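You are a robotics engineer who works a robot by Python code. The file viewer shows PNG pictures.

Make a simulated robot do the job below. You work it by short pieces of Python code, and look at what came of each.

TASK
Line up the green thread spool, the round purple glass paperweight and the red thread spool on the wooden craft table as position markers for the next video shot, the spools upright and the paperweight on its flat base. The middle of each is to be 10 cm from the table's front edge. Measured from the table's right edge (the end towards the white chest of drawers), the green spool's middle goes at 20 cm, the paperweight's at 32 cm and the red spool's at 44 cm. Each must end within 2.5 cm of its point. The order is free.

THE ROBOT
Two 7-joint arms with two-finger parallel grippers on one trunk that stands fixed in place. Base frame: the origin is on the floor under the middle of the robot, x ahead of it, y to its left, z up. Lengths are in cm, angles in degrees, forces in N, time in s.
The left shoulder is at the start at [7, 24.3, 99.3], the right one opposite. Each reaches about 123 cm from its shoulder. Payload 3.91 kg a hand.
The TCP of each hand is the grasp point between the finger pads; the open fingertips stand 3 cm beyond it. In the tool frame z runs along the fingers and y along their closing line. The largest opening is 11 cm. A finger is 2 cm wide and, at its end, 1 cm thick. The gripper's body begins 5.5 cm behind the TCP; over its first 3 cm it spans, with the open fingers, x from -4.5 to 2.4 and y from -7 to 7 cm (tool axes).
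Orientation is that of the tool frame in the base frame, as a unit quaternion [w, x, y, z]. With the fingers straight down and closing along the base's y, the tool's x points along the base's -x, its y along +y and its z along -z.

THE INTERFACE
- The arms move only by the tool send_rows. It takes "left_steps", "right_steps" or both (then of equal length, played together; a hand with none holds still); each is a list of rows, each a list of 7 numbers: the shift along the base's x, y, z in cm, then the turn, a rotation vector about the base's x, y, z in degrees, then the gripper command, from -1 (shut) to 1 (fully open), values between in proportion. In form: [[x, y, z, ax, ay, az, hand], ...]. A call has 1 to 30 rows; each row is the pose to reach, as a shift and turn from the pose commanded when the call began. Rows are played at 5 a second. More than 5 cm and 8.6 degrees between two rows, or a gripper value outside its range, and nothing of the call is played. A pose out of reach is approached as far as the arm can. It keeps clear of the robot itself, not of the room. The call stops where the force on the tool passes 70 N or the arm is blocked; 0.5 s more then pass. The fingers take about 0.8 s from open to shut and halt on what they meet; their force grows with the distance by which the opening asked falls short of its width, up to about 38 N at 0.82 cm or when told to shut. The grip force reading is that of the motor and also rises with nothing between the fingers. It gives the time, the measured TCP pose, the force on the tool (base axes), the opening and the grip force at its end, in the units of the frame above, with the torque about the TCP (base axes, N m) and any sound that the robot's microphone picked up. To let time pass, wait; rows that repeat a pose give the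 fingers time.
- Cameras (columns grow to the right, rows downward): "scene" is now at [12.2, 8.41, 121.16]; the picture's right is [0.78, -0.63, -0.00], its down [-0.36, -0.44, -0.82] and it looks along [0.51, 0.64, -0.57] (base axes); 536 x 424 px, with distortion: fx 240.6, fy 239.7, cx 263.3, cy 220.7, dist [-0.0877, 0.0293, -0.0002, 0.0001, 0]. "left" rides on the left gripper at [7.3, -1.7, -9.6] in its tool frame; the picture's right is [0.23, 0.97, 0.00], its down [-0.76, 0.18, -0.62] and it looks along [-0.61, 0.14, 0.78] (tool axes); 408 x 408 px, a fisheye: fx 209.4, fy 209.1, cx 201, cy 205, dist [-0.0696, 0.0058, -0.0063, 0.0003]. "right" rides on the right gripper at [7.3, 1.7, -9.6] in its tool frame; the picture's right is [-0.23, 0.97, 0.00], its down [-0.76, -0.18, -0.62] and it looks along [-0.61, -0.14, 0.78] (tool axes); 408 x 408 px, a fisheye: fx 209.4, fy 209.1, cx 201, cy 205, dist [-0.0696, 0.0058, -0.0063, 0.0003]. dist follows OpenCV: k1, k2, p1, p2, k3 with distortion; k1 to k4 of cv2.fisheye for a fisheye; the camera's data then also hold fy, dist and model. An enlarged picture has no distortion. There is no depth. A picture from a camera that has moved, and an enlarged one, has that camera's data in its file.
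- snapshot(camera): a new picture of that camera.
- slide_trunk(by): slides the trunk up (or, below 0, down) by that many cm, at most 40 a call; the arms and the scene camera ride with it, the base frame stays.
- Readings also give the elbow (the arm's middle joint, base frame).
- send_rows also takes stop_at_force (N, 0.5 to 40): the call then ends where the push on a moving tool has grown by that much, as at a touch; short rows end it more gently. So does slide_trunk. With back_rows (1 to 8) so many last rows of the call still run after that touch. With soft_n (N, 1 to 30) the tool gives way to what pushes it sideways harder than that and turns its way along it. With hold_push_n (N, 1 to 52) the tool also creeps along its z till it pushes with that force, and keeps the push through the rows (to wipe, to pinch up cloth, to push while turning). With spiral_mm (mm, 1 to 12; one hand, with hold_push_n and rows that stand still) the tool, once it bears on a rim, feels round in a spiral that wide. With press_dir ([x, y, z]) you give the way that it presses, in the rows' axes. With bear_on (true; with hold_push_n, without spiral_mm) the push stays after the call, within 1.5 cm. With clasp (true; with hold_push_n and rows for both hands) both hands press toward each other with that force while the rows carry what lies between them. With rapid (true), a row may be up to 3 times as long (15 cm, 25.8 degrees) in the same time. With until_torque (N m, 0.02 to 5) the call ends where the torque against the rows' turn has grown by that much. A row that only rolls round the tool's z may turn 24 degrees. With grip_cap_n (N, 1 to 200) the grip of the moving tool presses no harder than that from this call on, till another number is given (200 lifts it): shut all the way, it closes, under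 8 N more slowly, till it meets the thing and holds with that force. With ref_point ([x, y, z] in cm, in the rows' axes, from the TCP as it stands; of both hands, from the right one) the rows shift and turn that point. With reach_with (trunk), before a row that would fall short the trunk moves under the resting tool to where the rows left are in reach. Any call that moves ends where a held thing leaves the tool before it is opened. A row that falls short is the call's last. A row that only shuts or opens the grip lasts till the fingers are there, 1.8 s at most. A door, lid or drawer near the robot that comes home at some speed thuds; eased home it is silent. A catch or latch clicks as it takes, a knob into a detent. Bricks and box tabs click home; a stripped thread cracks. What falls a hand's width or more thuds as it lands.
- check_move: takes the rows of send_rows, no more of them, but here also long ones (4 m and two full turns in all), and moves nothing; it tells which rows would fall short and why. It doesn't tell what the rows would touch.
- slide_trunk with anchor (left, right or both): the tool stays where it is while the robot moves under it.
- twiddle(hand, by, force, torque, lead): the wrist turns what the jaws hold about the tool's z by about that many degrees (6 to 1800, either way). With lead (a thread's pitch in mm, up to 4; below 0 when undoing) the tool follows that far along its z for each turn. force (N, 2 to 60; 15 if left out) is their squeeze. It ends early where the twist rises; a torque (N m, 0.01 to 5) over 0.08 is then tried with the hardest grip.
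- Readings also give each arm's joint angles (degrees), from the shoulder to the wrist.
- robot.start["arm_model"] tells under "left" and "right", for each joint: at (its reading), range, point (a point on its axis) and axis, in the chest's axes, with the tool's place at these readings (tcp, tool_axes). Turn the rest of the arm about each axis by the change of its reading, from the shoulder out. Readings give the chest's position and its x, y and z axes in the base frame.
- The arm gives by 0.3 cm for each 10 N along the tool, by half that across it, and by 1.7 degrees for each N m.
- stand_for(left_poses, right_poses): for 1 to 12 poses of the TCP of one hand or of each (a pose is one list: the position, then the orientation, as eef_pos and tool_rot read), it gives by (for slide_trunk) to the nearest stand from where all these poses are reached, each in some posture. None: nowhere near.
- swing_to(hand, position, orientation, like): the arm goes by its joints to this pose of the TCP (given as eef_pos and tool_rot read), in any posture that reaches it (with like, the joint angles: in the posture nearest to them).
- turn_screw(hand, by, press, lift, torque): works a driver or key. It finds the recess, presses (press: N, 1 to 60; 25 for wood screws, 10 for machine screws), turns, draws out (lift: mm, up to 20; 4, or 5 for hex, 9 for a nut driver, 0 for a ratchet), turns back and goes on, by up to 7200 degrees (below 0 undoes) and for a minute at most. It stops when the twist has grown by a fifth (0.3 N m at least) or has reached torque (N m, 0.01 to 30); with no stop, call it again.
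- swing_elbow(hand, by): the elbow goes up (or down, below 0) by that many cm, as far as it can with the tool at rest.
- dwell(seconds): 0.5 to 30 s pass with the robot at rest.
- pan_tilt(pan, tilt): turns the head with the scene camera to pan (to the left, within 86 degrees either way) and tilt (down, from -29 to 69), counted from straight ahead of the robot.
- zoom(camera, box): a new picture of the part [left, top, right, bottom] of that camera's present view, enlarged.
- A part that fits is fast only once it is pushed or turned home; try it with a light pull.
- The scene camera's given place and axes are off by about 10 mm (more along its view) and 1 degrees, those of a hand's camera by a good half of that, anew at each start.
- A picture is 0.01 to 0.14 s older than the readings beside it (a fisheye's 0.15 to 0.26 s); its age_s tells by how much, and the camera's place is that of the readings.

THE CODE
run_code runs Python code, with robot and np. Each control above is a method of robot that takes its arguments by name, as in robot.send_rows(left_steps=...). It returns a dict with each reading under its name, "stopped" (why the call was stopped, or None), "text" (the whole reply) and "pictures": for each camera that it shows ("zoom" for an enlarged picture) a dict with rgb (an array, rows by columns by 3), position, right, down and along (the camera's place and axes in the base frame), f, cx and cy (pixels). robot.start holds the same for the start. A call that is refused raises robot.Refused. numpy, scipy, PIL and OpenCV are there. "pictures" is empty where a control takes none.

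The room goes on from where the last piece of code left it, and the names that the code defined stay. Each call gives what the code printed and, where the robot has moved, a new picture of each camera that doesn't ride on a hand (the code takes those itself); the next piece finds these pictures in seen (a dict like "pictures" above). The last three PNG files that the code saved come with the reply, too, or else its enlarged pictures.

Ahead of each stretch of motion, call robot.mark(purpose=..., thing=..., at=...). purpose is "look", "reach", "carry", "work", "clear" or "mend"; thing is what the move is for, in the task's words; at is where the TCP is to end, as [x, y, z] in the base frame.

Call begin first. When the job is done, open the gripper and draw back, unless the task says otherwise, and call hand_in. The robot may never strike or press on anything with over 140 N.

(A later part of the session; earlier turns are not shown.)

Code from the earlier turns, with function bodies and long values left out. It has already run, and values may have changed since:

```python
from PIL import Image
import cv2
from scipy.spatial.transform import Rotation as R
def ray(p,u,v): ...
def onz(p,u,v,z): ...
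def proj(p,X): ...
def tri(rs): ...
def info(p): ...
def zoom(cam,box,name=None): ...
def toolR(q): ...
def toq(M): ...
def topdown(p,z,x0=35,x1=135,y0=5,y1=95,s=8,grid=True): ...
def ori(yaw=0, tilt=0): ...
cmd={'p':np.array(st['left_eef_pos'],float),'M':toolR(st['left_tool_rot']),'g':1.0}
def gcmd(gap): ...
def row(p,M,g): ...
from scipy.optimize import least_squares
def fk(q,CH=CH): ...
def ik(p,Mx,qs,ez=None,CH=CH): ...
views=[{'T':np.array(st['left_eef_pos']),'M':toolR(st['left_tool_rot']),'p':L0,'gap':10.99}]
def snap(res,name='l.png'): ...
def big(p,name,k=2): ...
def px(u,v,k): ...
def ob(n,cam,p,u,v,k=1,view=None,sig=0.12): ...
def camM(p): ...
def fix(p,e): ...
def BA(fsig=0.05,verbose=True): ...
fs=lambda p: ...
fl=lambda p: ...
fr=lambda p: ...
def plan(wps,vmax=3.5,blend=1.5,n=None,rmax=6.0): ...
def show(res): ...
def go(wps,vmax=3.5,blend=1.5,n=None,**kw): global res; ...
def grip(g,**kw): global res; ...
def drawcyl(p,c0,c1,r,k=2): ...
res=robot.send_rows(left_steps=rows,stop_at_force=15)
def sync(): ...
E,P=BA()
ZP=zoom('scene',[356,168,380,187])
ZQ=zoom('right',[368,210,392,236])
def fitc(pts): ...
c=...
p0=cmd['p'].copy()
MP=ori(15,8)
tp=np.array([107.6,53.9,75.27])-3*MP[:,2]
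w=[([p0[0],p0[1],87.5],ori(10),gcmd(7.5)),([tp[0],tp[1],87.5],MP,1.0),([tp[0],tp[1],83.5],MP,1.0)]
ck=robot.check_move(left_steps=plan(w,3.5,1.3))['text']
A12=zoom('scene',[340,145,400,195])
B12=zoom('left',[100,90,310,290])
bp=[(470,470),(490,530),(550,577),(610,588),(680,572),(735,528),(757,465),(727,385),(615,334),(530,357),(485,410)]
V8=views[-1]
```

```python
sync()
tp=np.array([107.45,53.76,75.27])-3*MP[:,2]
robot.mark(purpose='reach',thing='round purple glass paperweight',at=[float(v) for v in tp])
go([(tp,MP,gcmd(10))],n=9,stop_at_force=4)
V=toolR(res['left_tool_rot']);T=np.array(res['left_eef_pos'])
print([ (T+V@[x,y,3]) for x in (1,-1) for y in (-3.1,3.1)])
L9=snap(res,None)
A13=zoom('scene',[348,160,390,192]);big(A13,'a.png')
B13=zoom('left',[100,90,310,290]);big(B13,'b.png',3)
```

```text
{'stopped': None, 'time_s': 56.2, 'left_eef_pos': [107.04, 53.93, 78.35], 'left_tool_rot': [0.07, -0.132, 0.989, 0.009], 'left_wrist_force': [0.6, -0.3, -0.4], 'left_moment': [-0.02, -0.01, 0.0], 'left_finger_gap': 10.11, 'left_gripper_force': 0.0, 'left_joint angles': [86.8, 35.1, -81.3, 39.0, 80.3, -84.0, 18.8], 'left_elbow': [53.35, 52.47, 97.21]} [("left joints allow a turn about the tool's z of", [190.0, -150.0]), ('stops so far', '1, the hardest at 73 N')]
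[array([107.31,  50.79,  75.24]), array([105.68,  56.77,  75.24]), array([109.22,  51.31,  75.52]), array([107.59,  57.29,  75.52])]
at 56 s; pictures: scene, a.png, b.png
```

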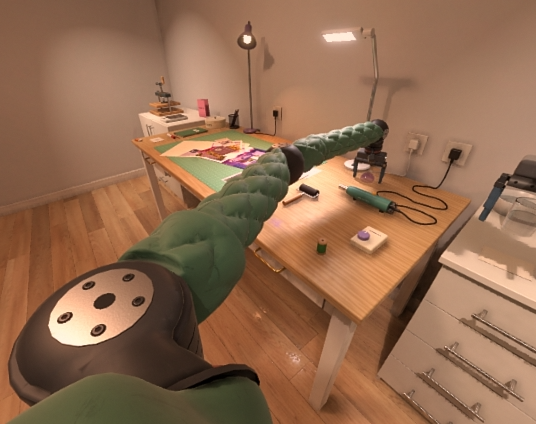

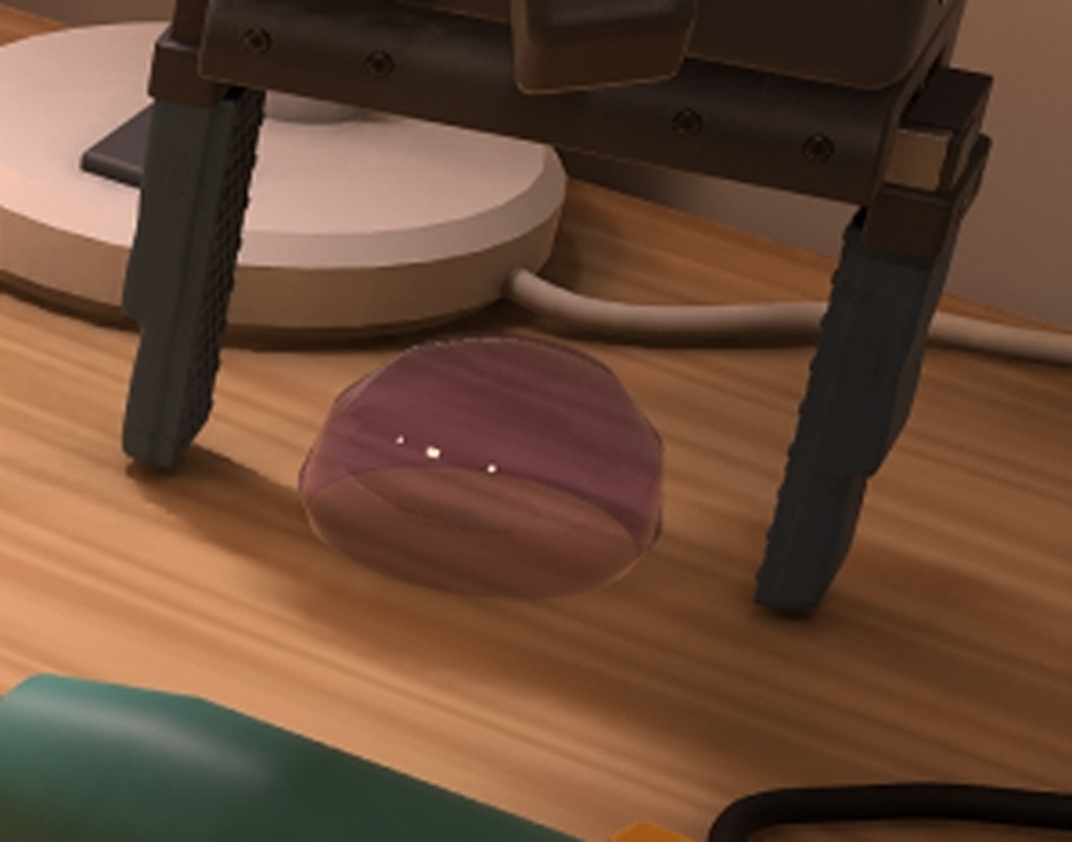

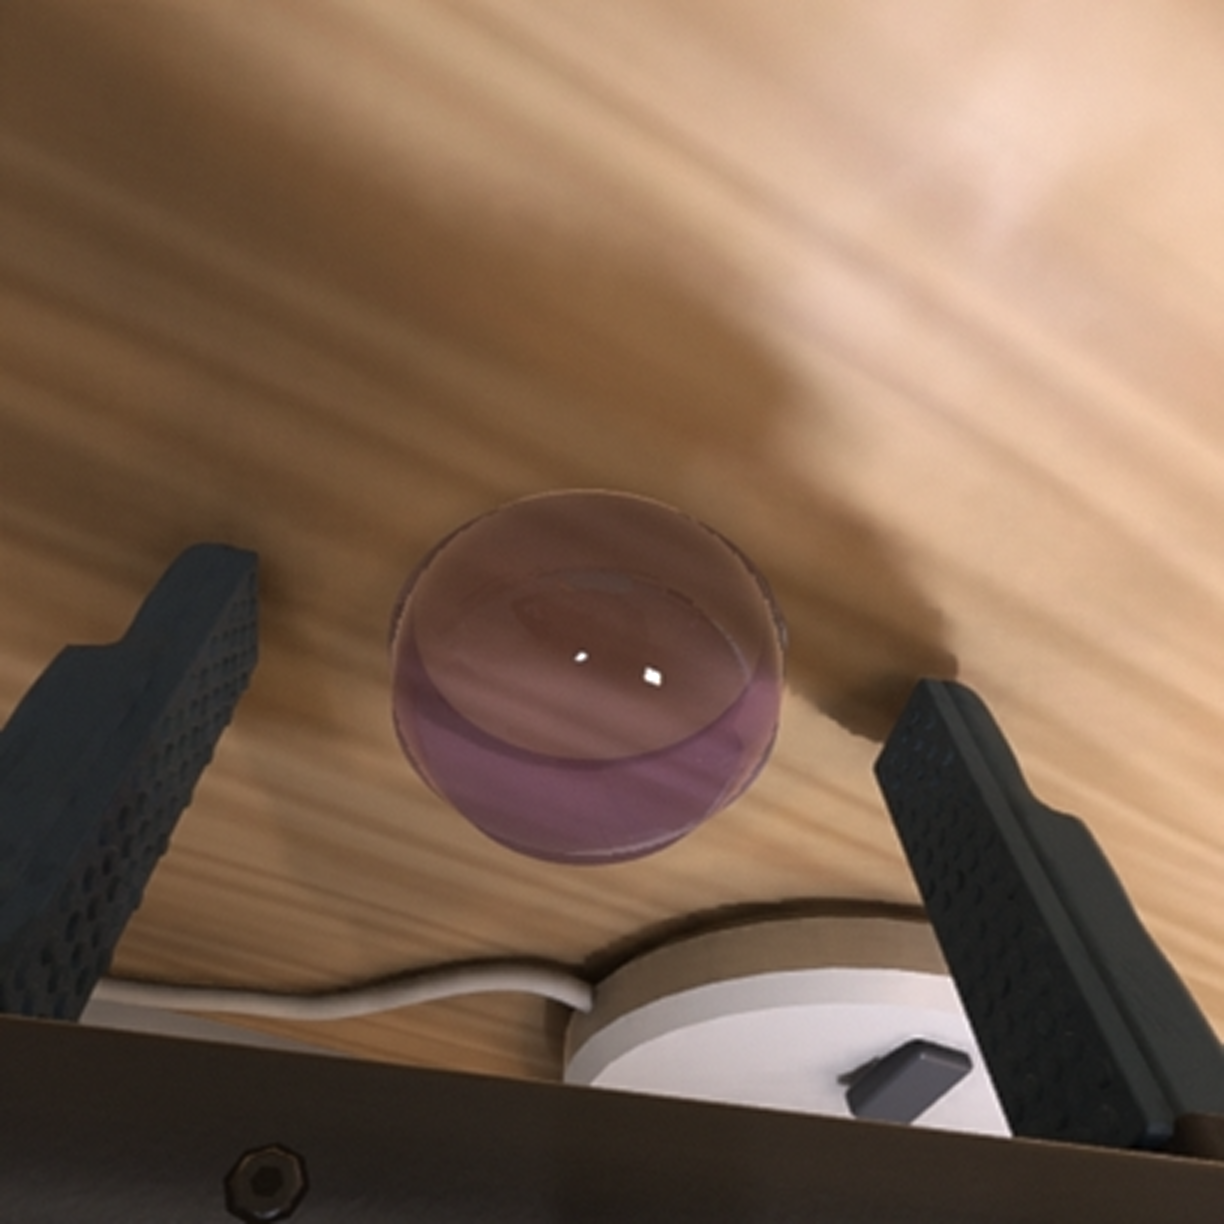

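```python
res=robot.send_rows(left_steps=[[0,-0.2,-0.13,0,0,0,gcmd(8.5)],[0,-0.2,-0.13,0,0,0,-1]],grip_cap_n=20);show(res);cmd['g']=-1
sync();pp=cmd['p'].copy();Mg=cmd['M'].copy()
B14=zoom('left',[100,90,310,290])
if 5.5<res['left_finger_gap']<6.6 and not res['stopped']:
    robot.mark(purpose='carry',thing='round purple glass paperweight',at=[54.6,48.85,78.25])
    res=robot.send_rows(left_steps=[[0,0,z,0,0,0,-1] for z in (0.2,0.6,1.2,1.7,2.0)]);show(res);cmd['p']=pp+[0,0,2]
B15=zoom('left',[100,90,310,290])
Image.fromarray(cv2.resize(np.hstack([B14['rgb'],B15['rgb']]),None,fx=2,fy=2,interpolation=cv2.INTER_CUBIC)).save('b.png')
A14=zoom('scene',[348,160,390,192]);big(A14,'a.png')
```

```text
{'stopped': None, 'time_s': 58.3, 'left_eef_pos': [107.0, 53.58, 78.18], 'left_tool_rot': [0.07, -0.131, 0.989, 0.009], 'left_wrist_force': [0.9, -0.7, 2.3], 'left_moment': [0.05, -0.01, -0.01], 'left_finger_gap': 6.08, 'left_gripper_force': 18.0, 'left_joint angles': [86.6, 35.1, -81.2, 39.2, 80.2, -83.9, 19.0], 'left_elbow': [53.25, 52.06, 96.79]} [("left joints allow a turn about the tool's z of", [190.0, -150.0]), ('stops so far', '1, the hardest at 73 N')]
{'stopped': None, 'time_s': 59.8, 'left_eef_pos': [106.94, 53.77, 80.15], 'left_tool_rot': [0.07, -0.131, 0.989, 0.009], 'left_wrist_force': [-0.3, -0.7, -1.3], 'left_moment': [-0.03, 0.02, -0.02], 'left_finger_gap': 6.08, 'left_gripper_force': 18.6, 'left_joint angles': [87.6, 35.3, -80.7, 39.6, 79.8, -85.3, 19.1], 'left_elbow': [53.6, 52.49, 97.76]} [("left joints allow a turn about the tool's z of", [190.0, -150.0]), ('stops so far', '1, the hardest at 73 N')]
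at 60 s; pictures: scene, b.png, a.png
```

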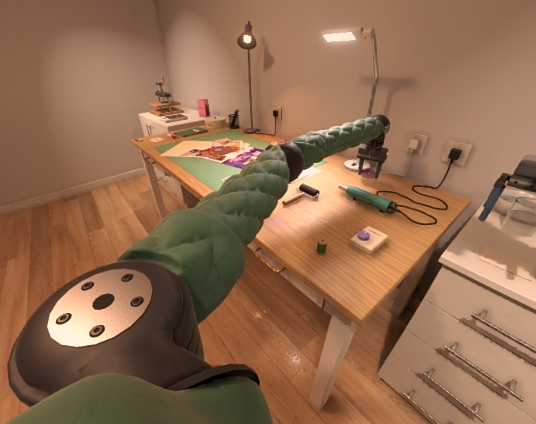

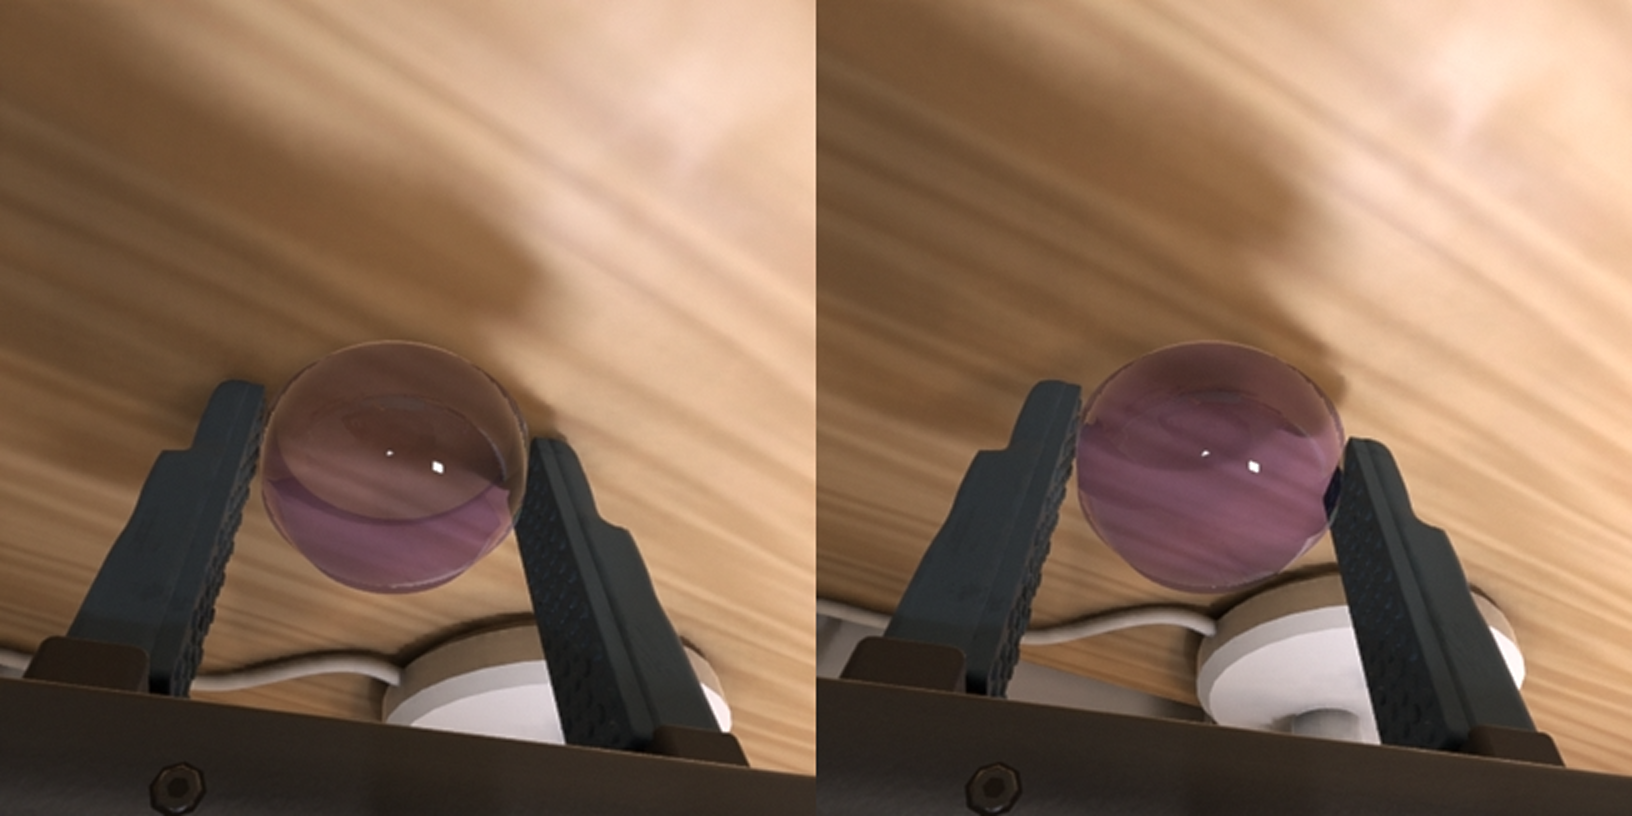

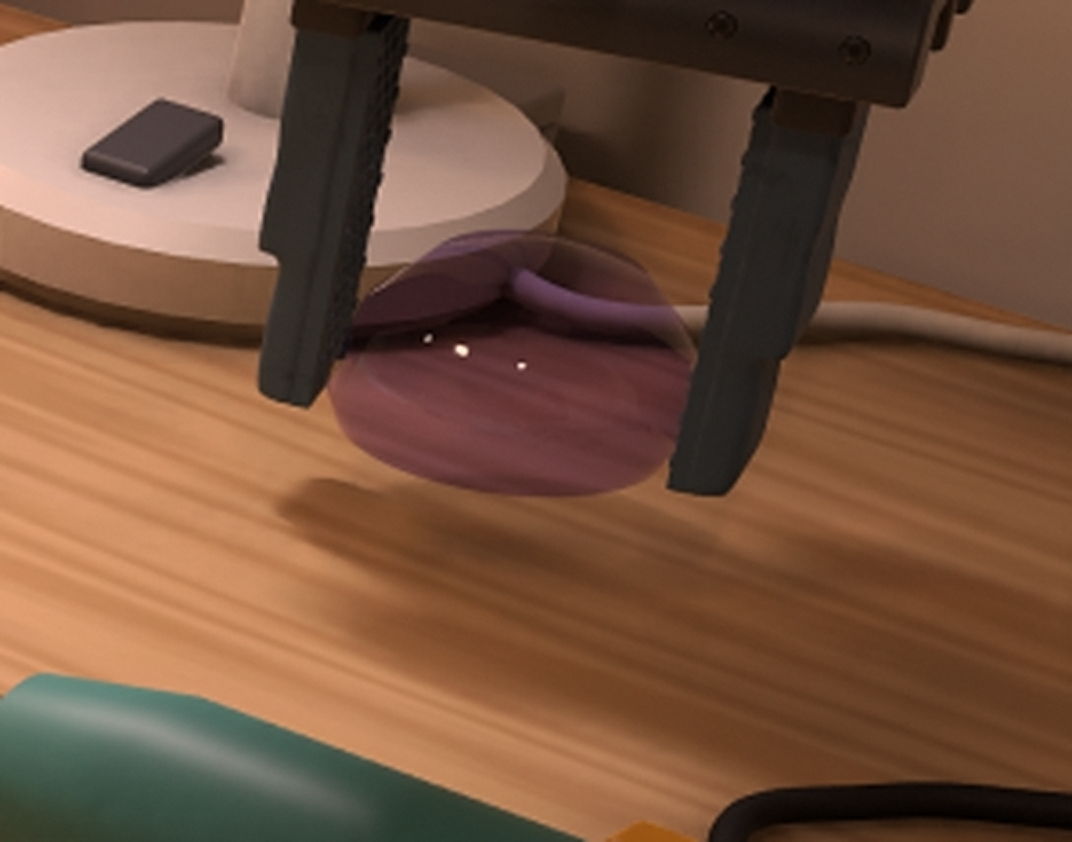

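```python
M2=R.from_euler('z',-5,degrees=True).as_matrix()@Mg
w=[([105,53.5,85.5],Mg,-1),([80,51.1,85.5],Mg,-1),([54.6,48.8,83.5],M2,-1),([54.6,48.8,79.1],M2,-1)]
ck=robot.check_move(left_steps=plan(w,2.8,1.6))['text'];print(ck)
assert ck.startswith('every')
robot.mark(purpose='carry',thing='round purple glass paperweight',at=[54.6,48.8,78.2])
go(w,vmax=2.8,blend=1.6)
L10=snap(res,'l.png')
A15=zoom('scene',[240,185,345,270]);big(A15,'a.png')
B16=zoom('left',[100,90,310,290]);big(B16,'b.png',2)
```

```text
every row is in reach
{'stopped': None, 'time_s': 65.2, 'left_eef_pos': [54.47, 48.78, 79.01], 'left_tool_rot': [0.073, -0.09, 0.993, 0.006], 'left_wrist_force': [0.1, 0.6, -2.4], 'left_moment': [0.01, -0.02, -0.01], 'left_finger_gap': 6.08, 'left_gripper_force': 18.3, 'left_joint angles': [76.9, 89.5, -78.0, 131.0, 82.3, -84.0, 52.3], 'left_elbow': [11.0, 78.51, 99.19]} [("left joints allow a turn about the tool's z of", [220.0, -120.0]), ('stops so far', '1, the hardest at 73 N')]
at 65 s; pictures: scene, l.png, a.png, b.png
```

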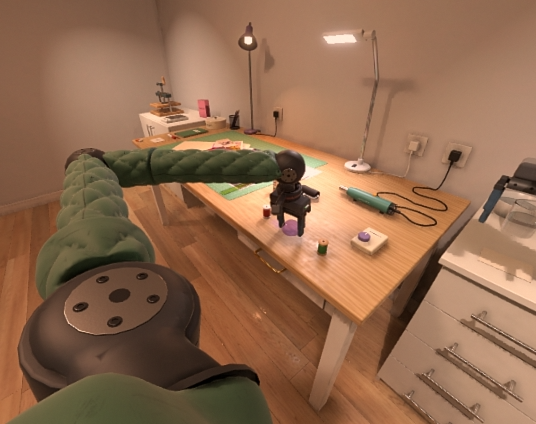

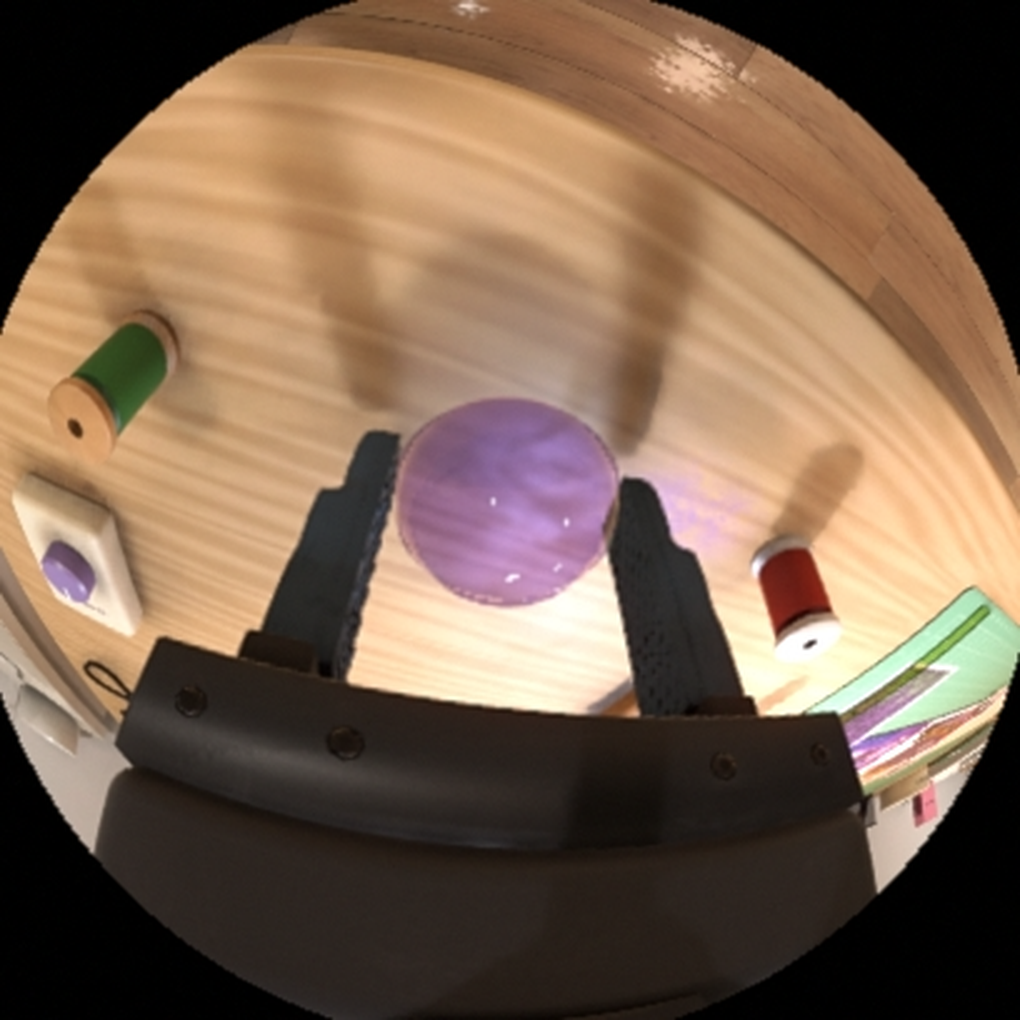

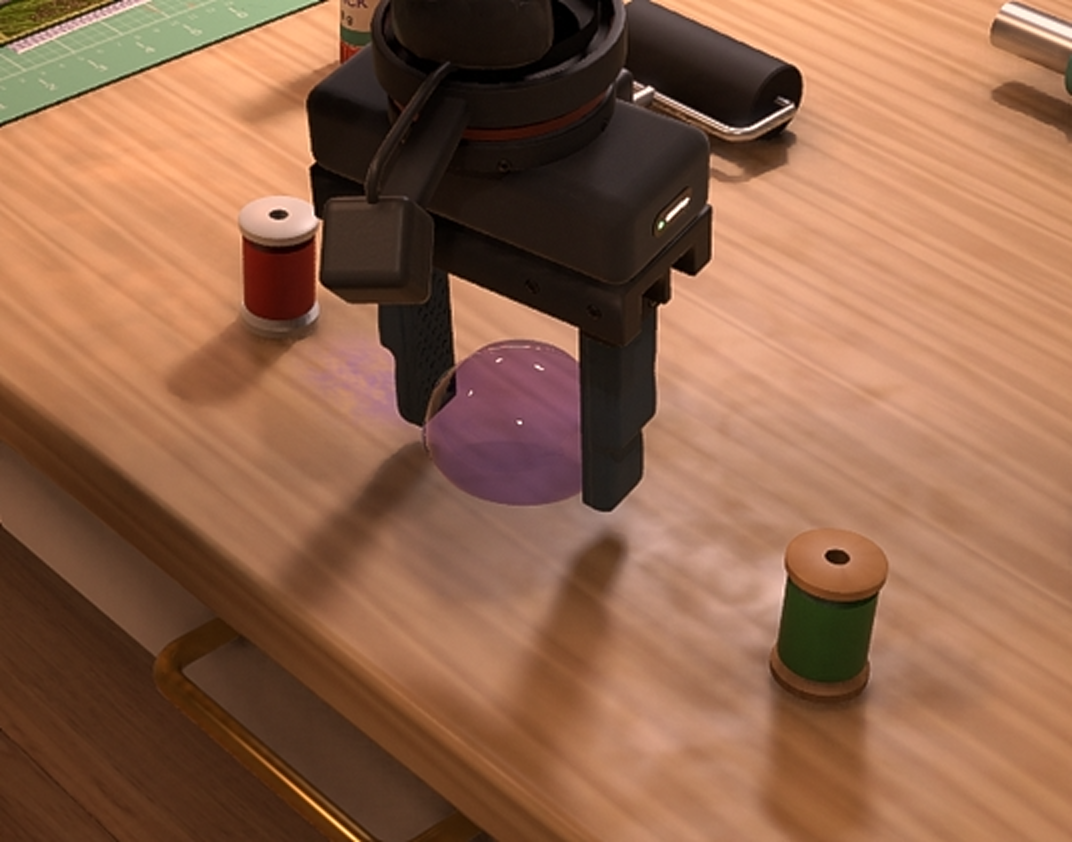

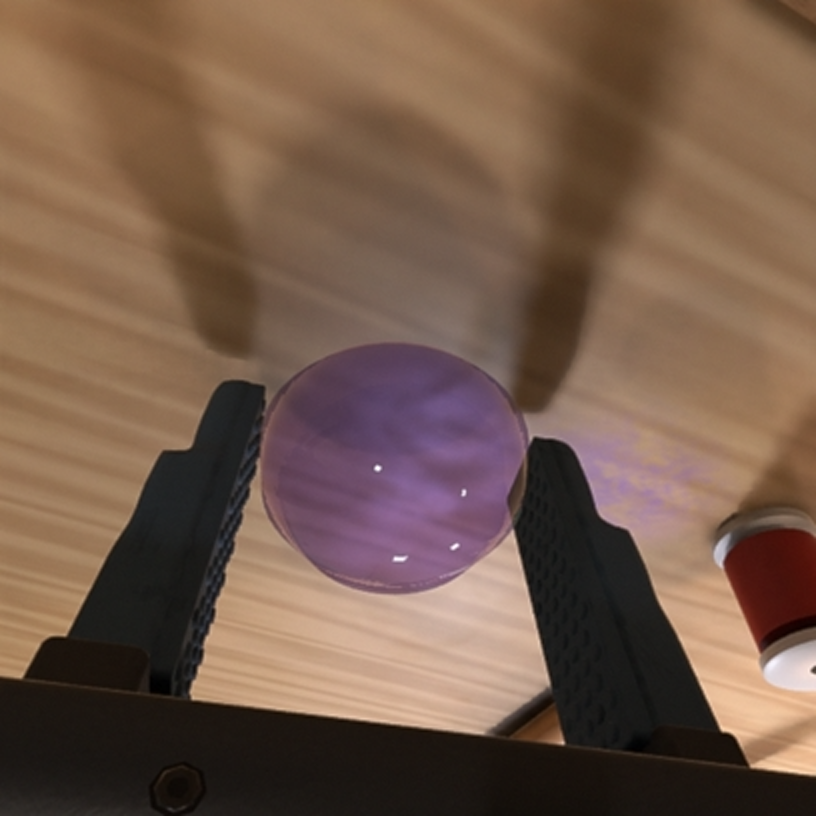

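```python
sync()
go([([54.6,48.8,78.0],cmd['M'],-1)],n=8,stop_at_force=2.5)
if res['left_eef_pos'][2]<78.35:
    robot.mark(purpose='clear',thing='round purple glass paperweight',at=[53,49,95])
    grip(gcmd(10));sync();p0=cmd['p'].copy()
    go([(p0+[-0.5,0,6],cmd['M'],gcmd(10)),([53,49,95],ori(10,8),1.0)],vmax=3)
L11=snap(res,'l.png')
A16=zoom('scene',[240,185,345,270]);big(A16,'a.png')
A17=zoom('scene',[240,140,480,335]);big(A17,'b.png')
```

```text
{'stopped': None, 'time_s': 67.1, 'left_eef_pos': [54.67, 48.84, 78.08], 'left_tool_rot': [0.073, -0.09, 0.993, 0.006], 'left_wrist_force': [-0.1, 0.4, -2.1], 'left_moment': [0.01, 0.01, 0.0], 'left_finger_gap': 6.08, 'left_gripper_force': 18.6, 'left_joint angles': [76.1, 89.4, -78.4, 130.8, 81.4, -83.1, 52.4], 'left_elbow': [11.3, 78.07, 98.86]} [("left joints allow a turn about the tool's z of", [220.0, -120.0]), ('stops so far', '1, the hardest at 73 N')]
{'stopped': None, 'time_s': 67.9, 'left_eef_pos': [54.7, 48.84, 78.1], 'left_tool_rot': [0.071, -0.089, 0.993, 0.006], 'left_wrist_force': [-0.2, 1.0, -0.2], 'left_moment': [0.01, -0.01, -0.03], 'left_finger_gap': 9.99, 'left_gripper_force': 0.1, 'left_joint angles': [76.1, 89.3, -78.4, 130.7, 81.5, -83.1, 52.3], 'left_elbow': [11.3, 78.07, 98.86]} [('left_mean force', [-0.04, 0.4, -0.75]), ('right_mean force', [0.19, 0.06, 0.16]), ("left joints allow a turn about the tool's z of", [220.0, -120.0]), ('stops so far', '1, the hardest at 73 N')]
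{'stopped': None, 'time_s': 70.2, 'left_eef_pos': [52.97, 48.91, 94.99], 'left_tool_rot': [0.07, -0.086, 0.994, 0.007], 'left_wrist_force': [-0.3, 0.5, 0.0], 'left_moment': [0.0, 0.0, 0.0], 'left_finger_gap': 10.87, 'left_gripper_force': 0.0, 'left_joint angles': [84.6, 88.4, -64.6, 129.7, 96.0, -100.3, 51.4], 'left_elbow': [12.01, 78.26, 100.27]} [("left joints allow a turn about the tool's z of", [220.0, -120.0]), ('stops so far', '1, the hardest at 73 N')]
at 70 s; pictures: scene, l.png, a.png, b.png
```

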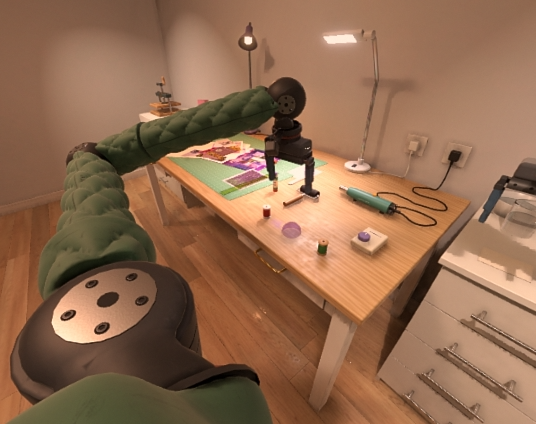

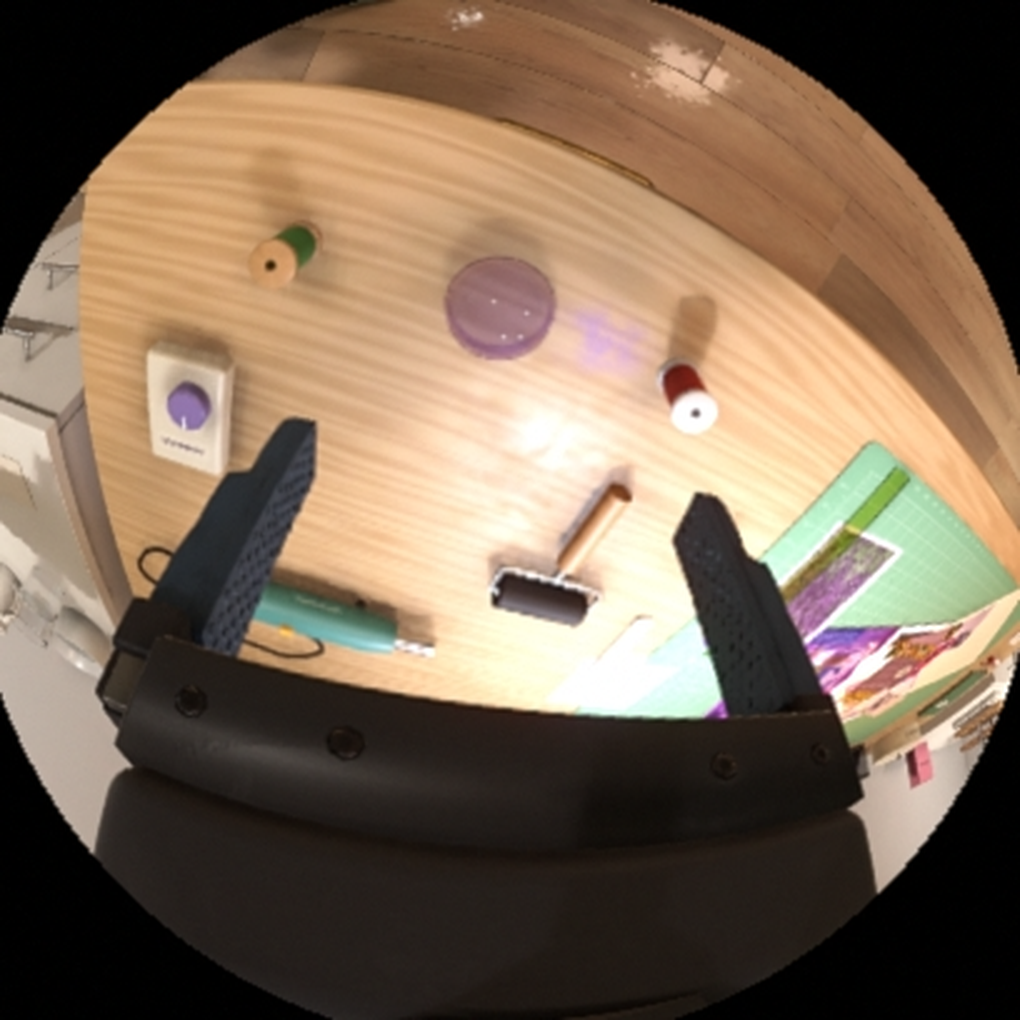

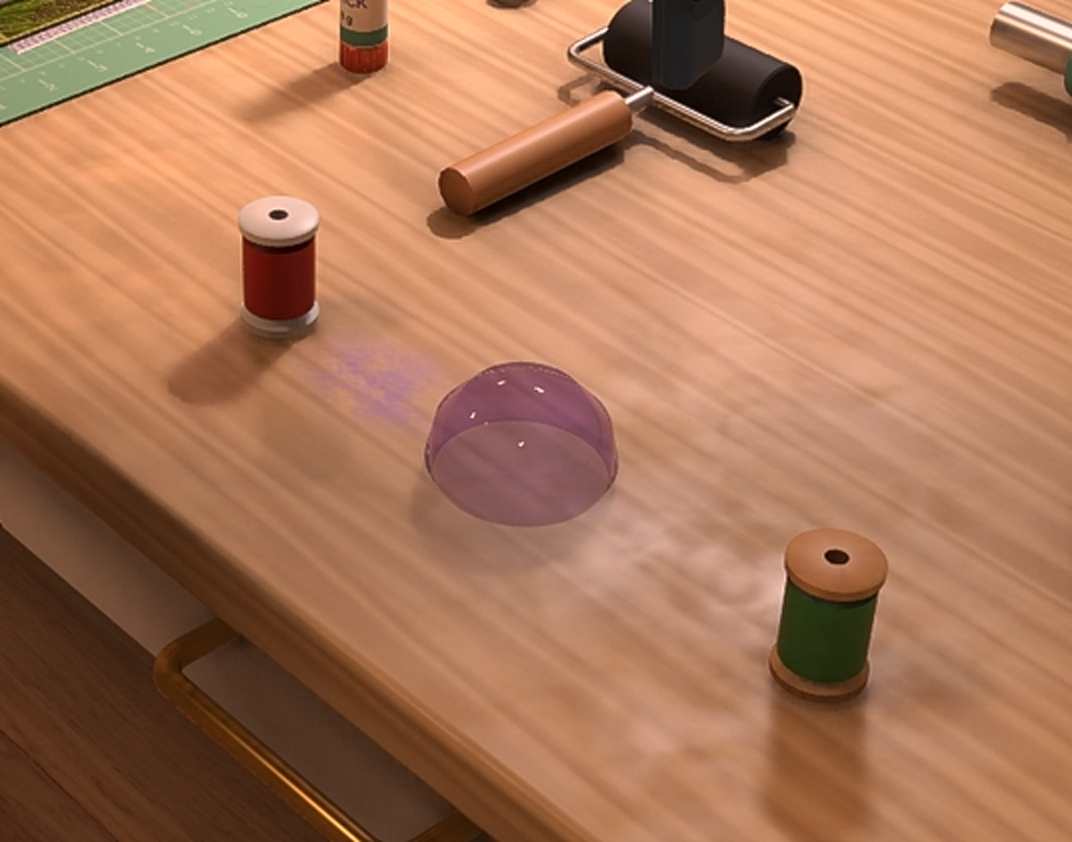

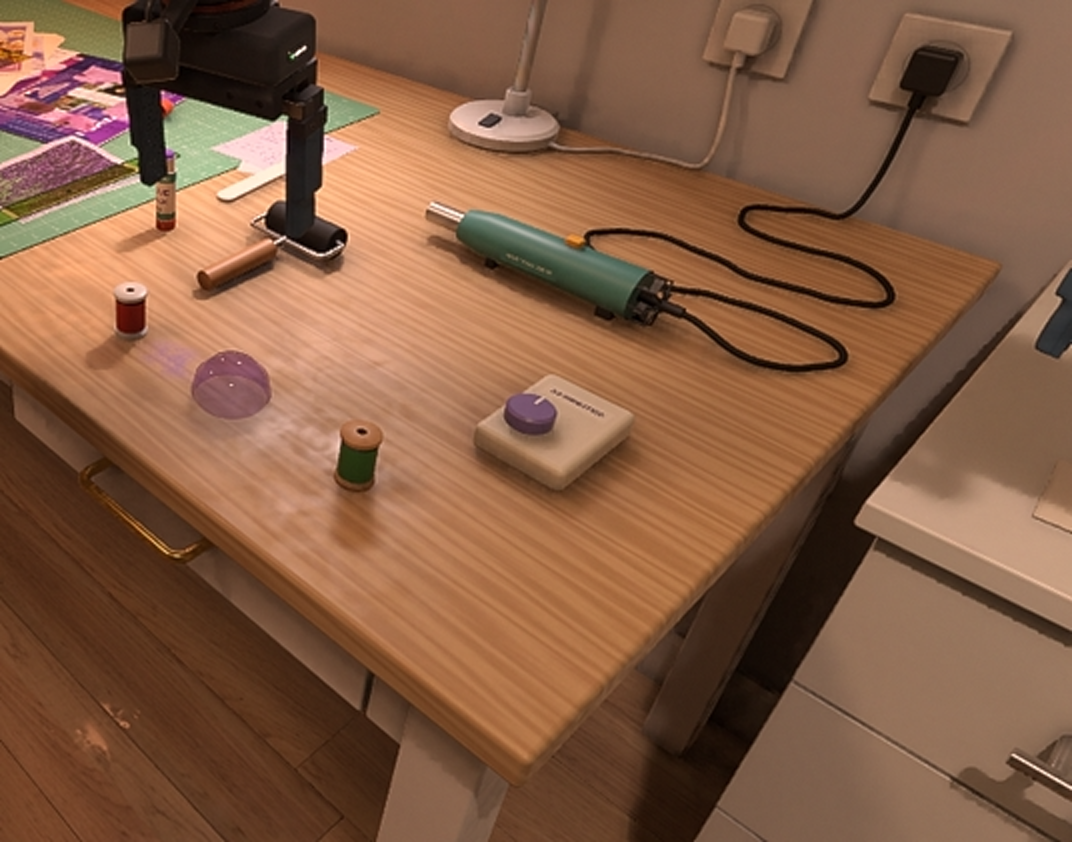

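```python
fe=np.array([onz(fl(L11),*px(u,v,2.5),74.3) for u,v in [(200,81),(400,96),(700,218),(820,298),(950,440)]])
re=np.array([onz(fl(L11),*px(u,v,2.5),74.7) for u,v in [(84,200),(79,300),(86,400),(110,520)]])
print(fe[:,0],re[:,1]);fx_,ry_=fe[:,0].mean(),re[:,1].mean()
for n,a,b in [('green',(837,556),(270,265)),('paperweight',(521,471),(500,300)),('red',(279,214),(695,413))]:
    X,e=tri([ray(fs(A16),*px(*a,2)),ray(fl(L11),*px(*b,2.5))]);print(n,X,e,'from front %.1f, from right %.1f'%(X[0]-fx_,X[1]-ry_))
Image.fromarray(np.hstack([topdown(fs(seen['scene']),75,x1=105,s=8),topdown(fl(L11),75,x1=105,s=8)])).save('td.png')
```

```text
[44.98 45.01 45.23 45.01 45.88] [16.88 17.05 17.   16.86]
green [54.92 36.72 79.45] [0.02, 0.02] from front 9.7, from right 19.8
paperweight [55.01 48.92 75.2 ] [0.06, 0.06] from front 9.8, from right 32.0
red [55.03 60.96 79.3 ] [0.06, 0.06] from front 9.8, from right 44.0
at 70 s; pictures: td.png
```

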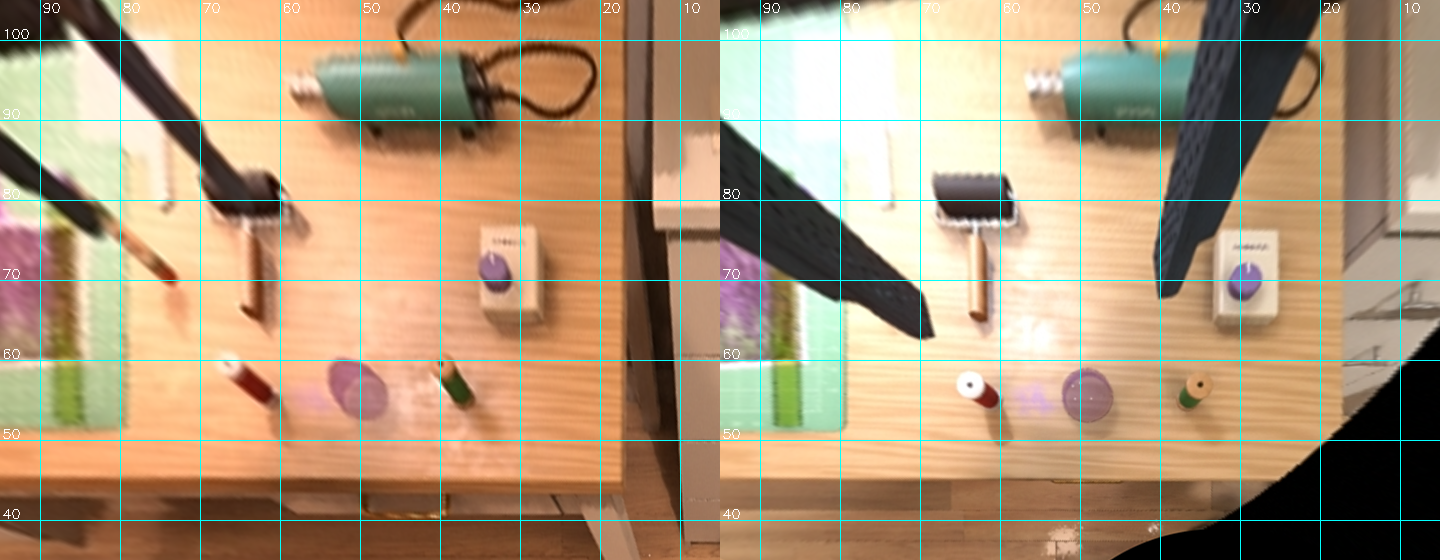

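Request:
hand_in()

```text
Handed in.
```

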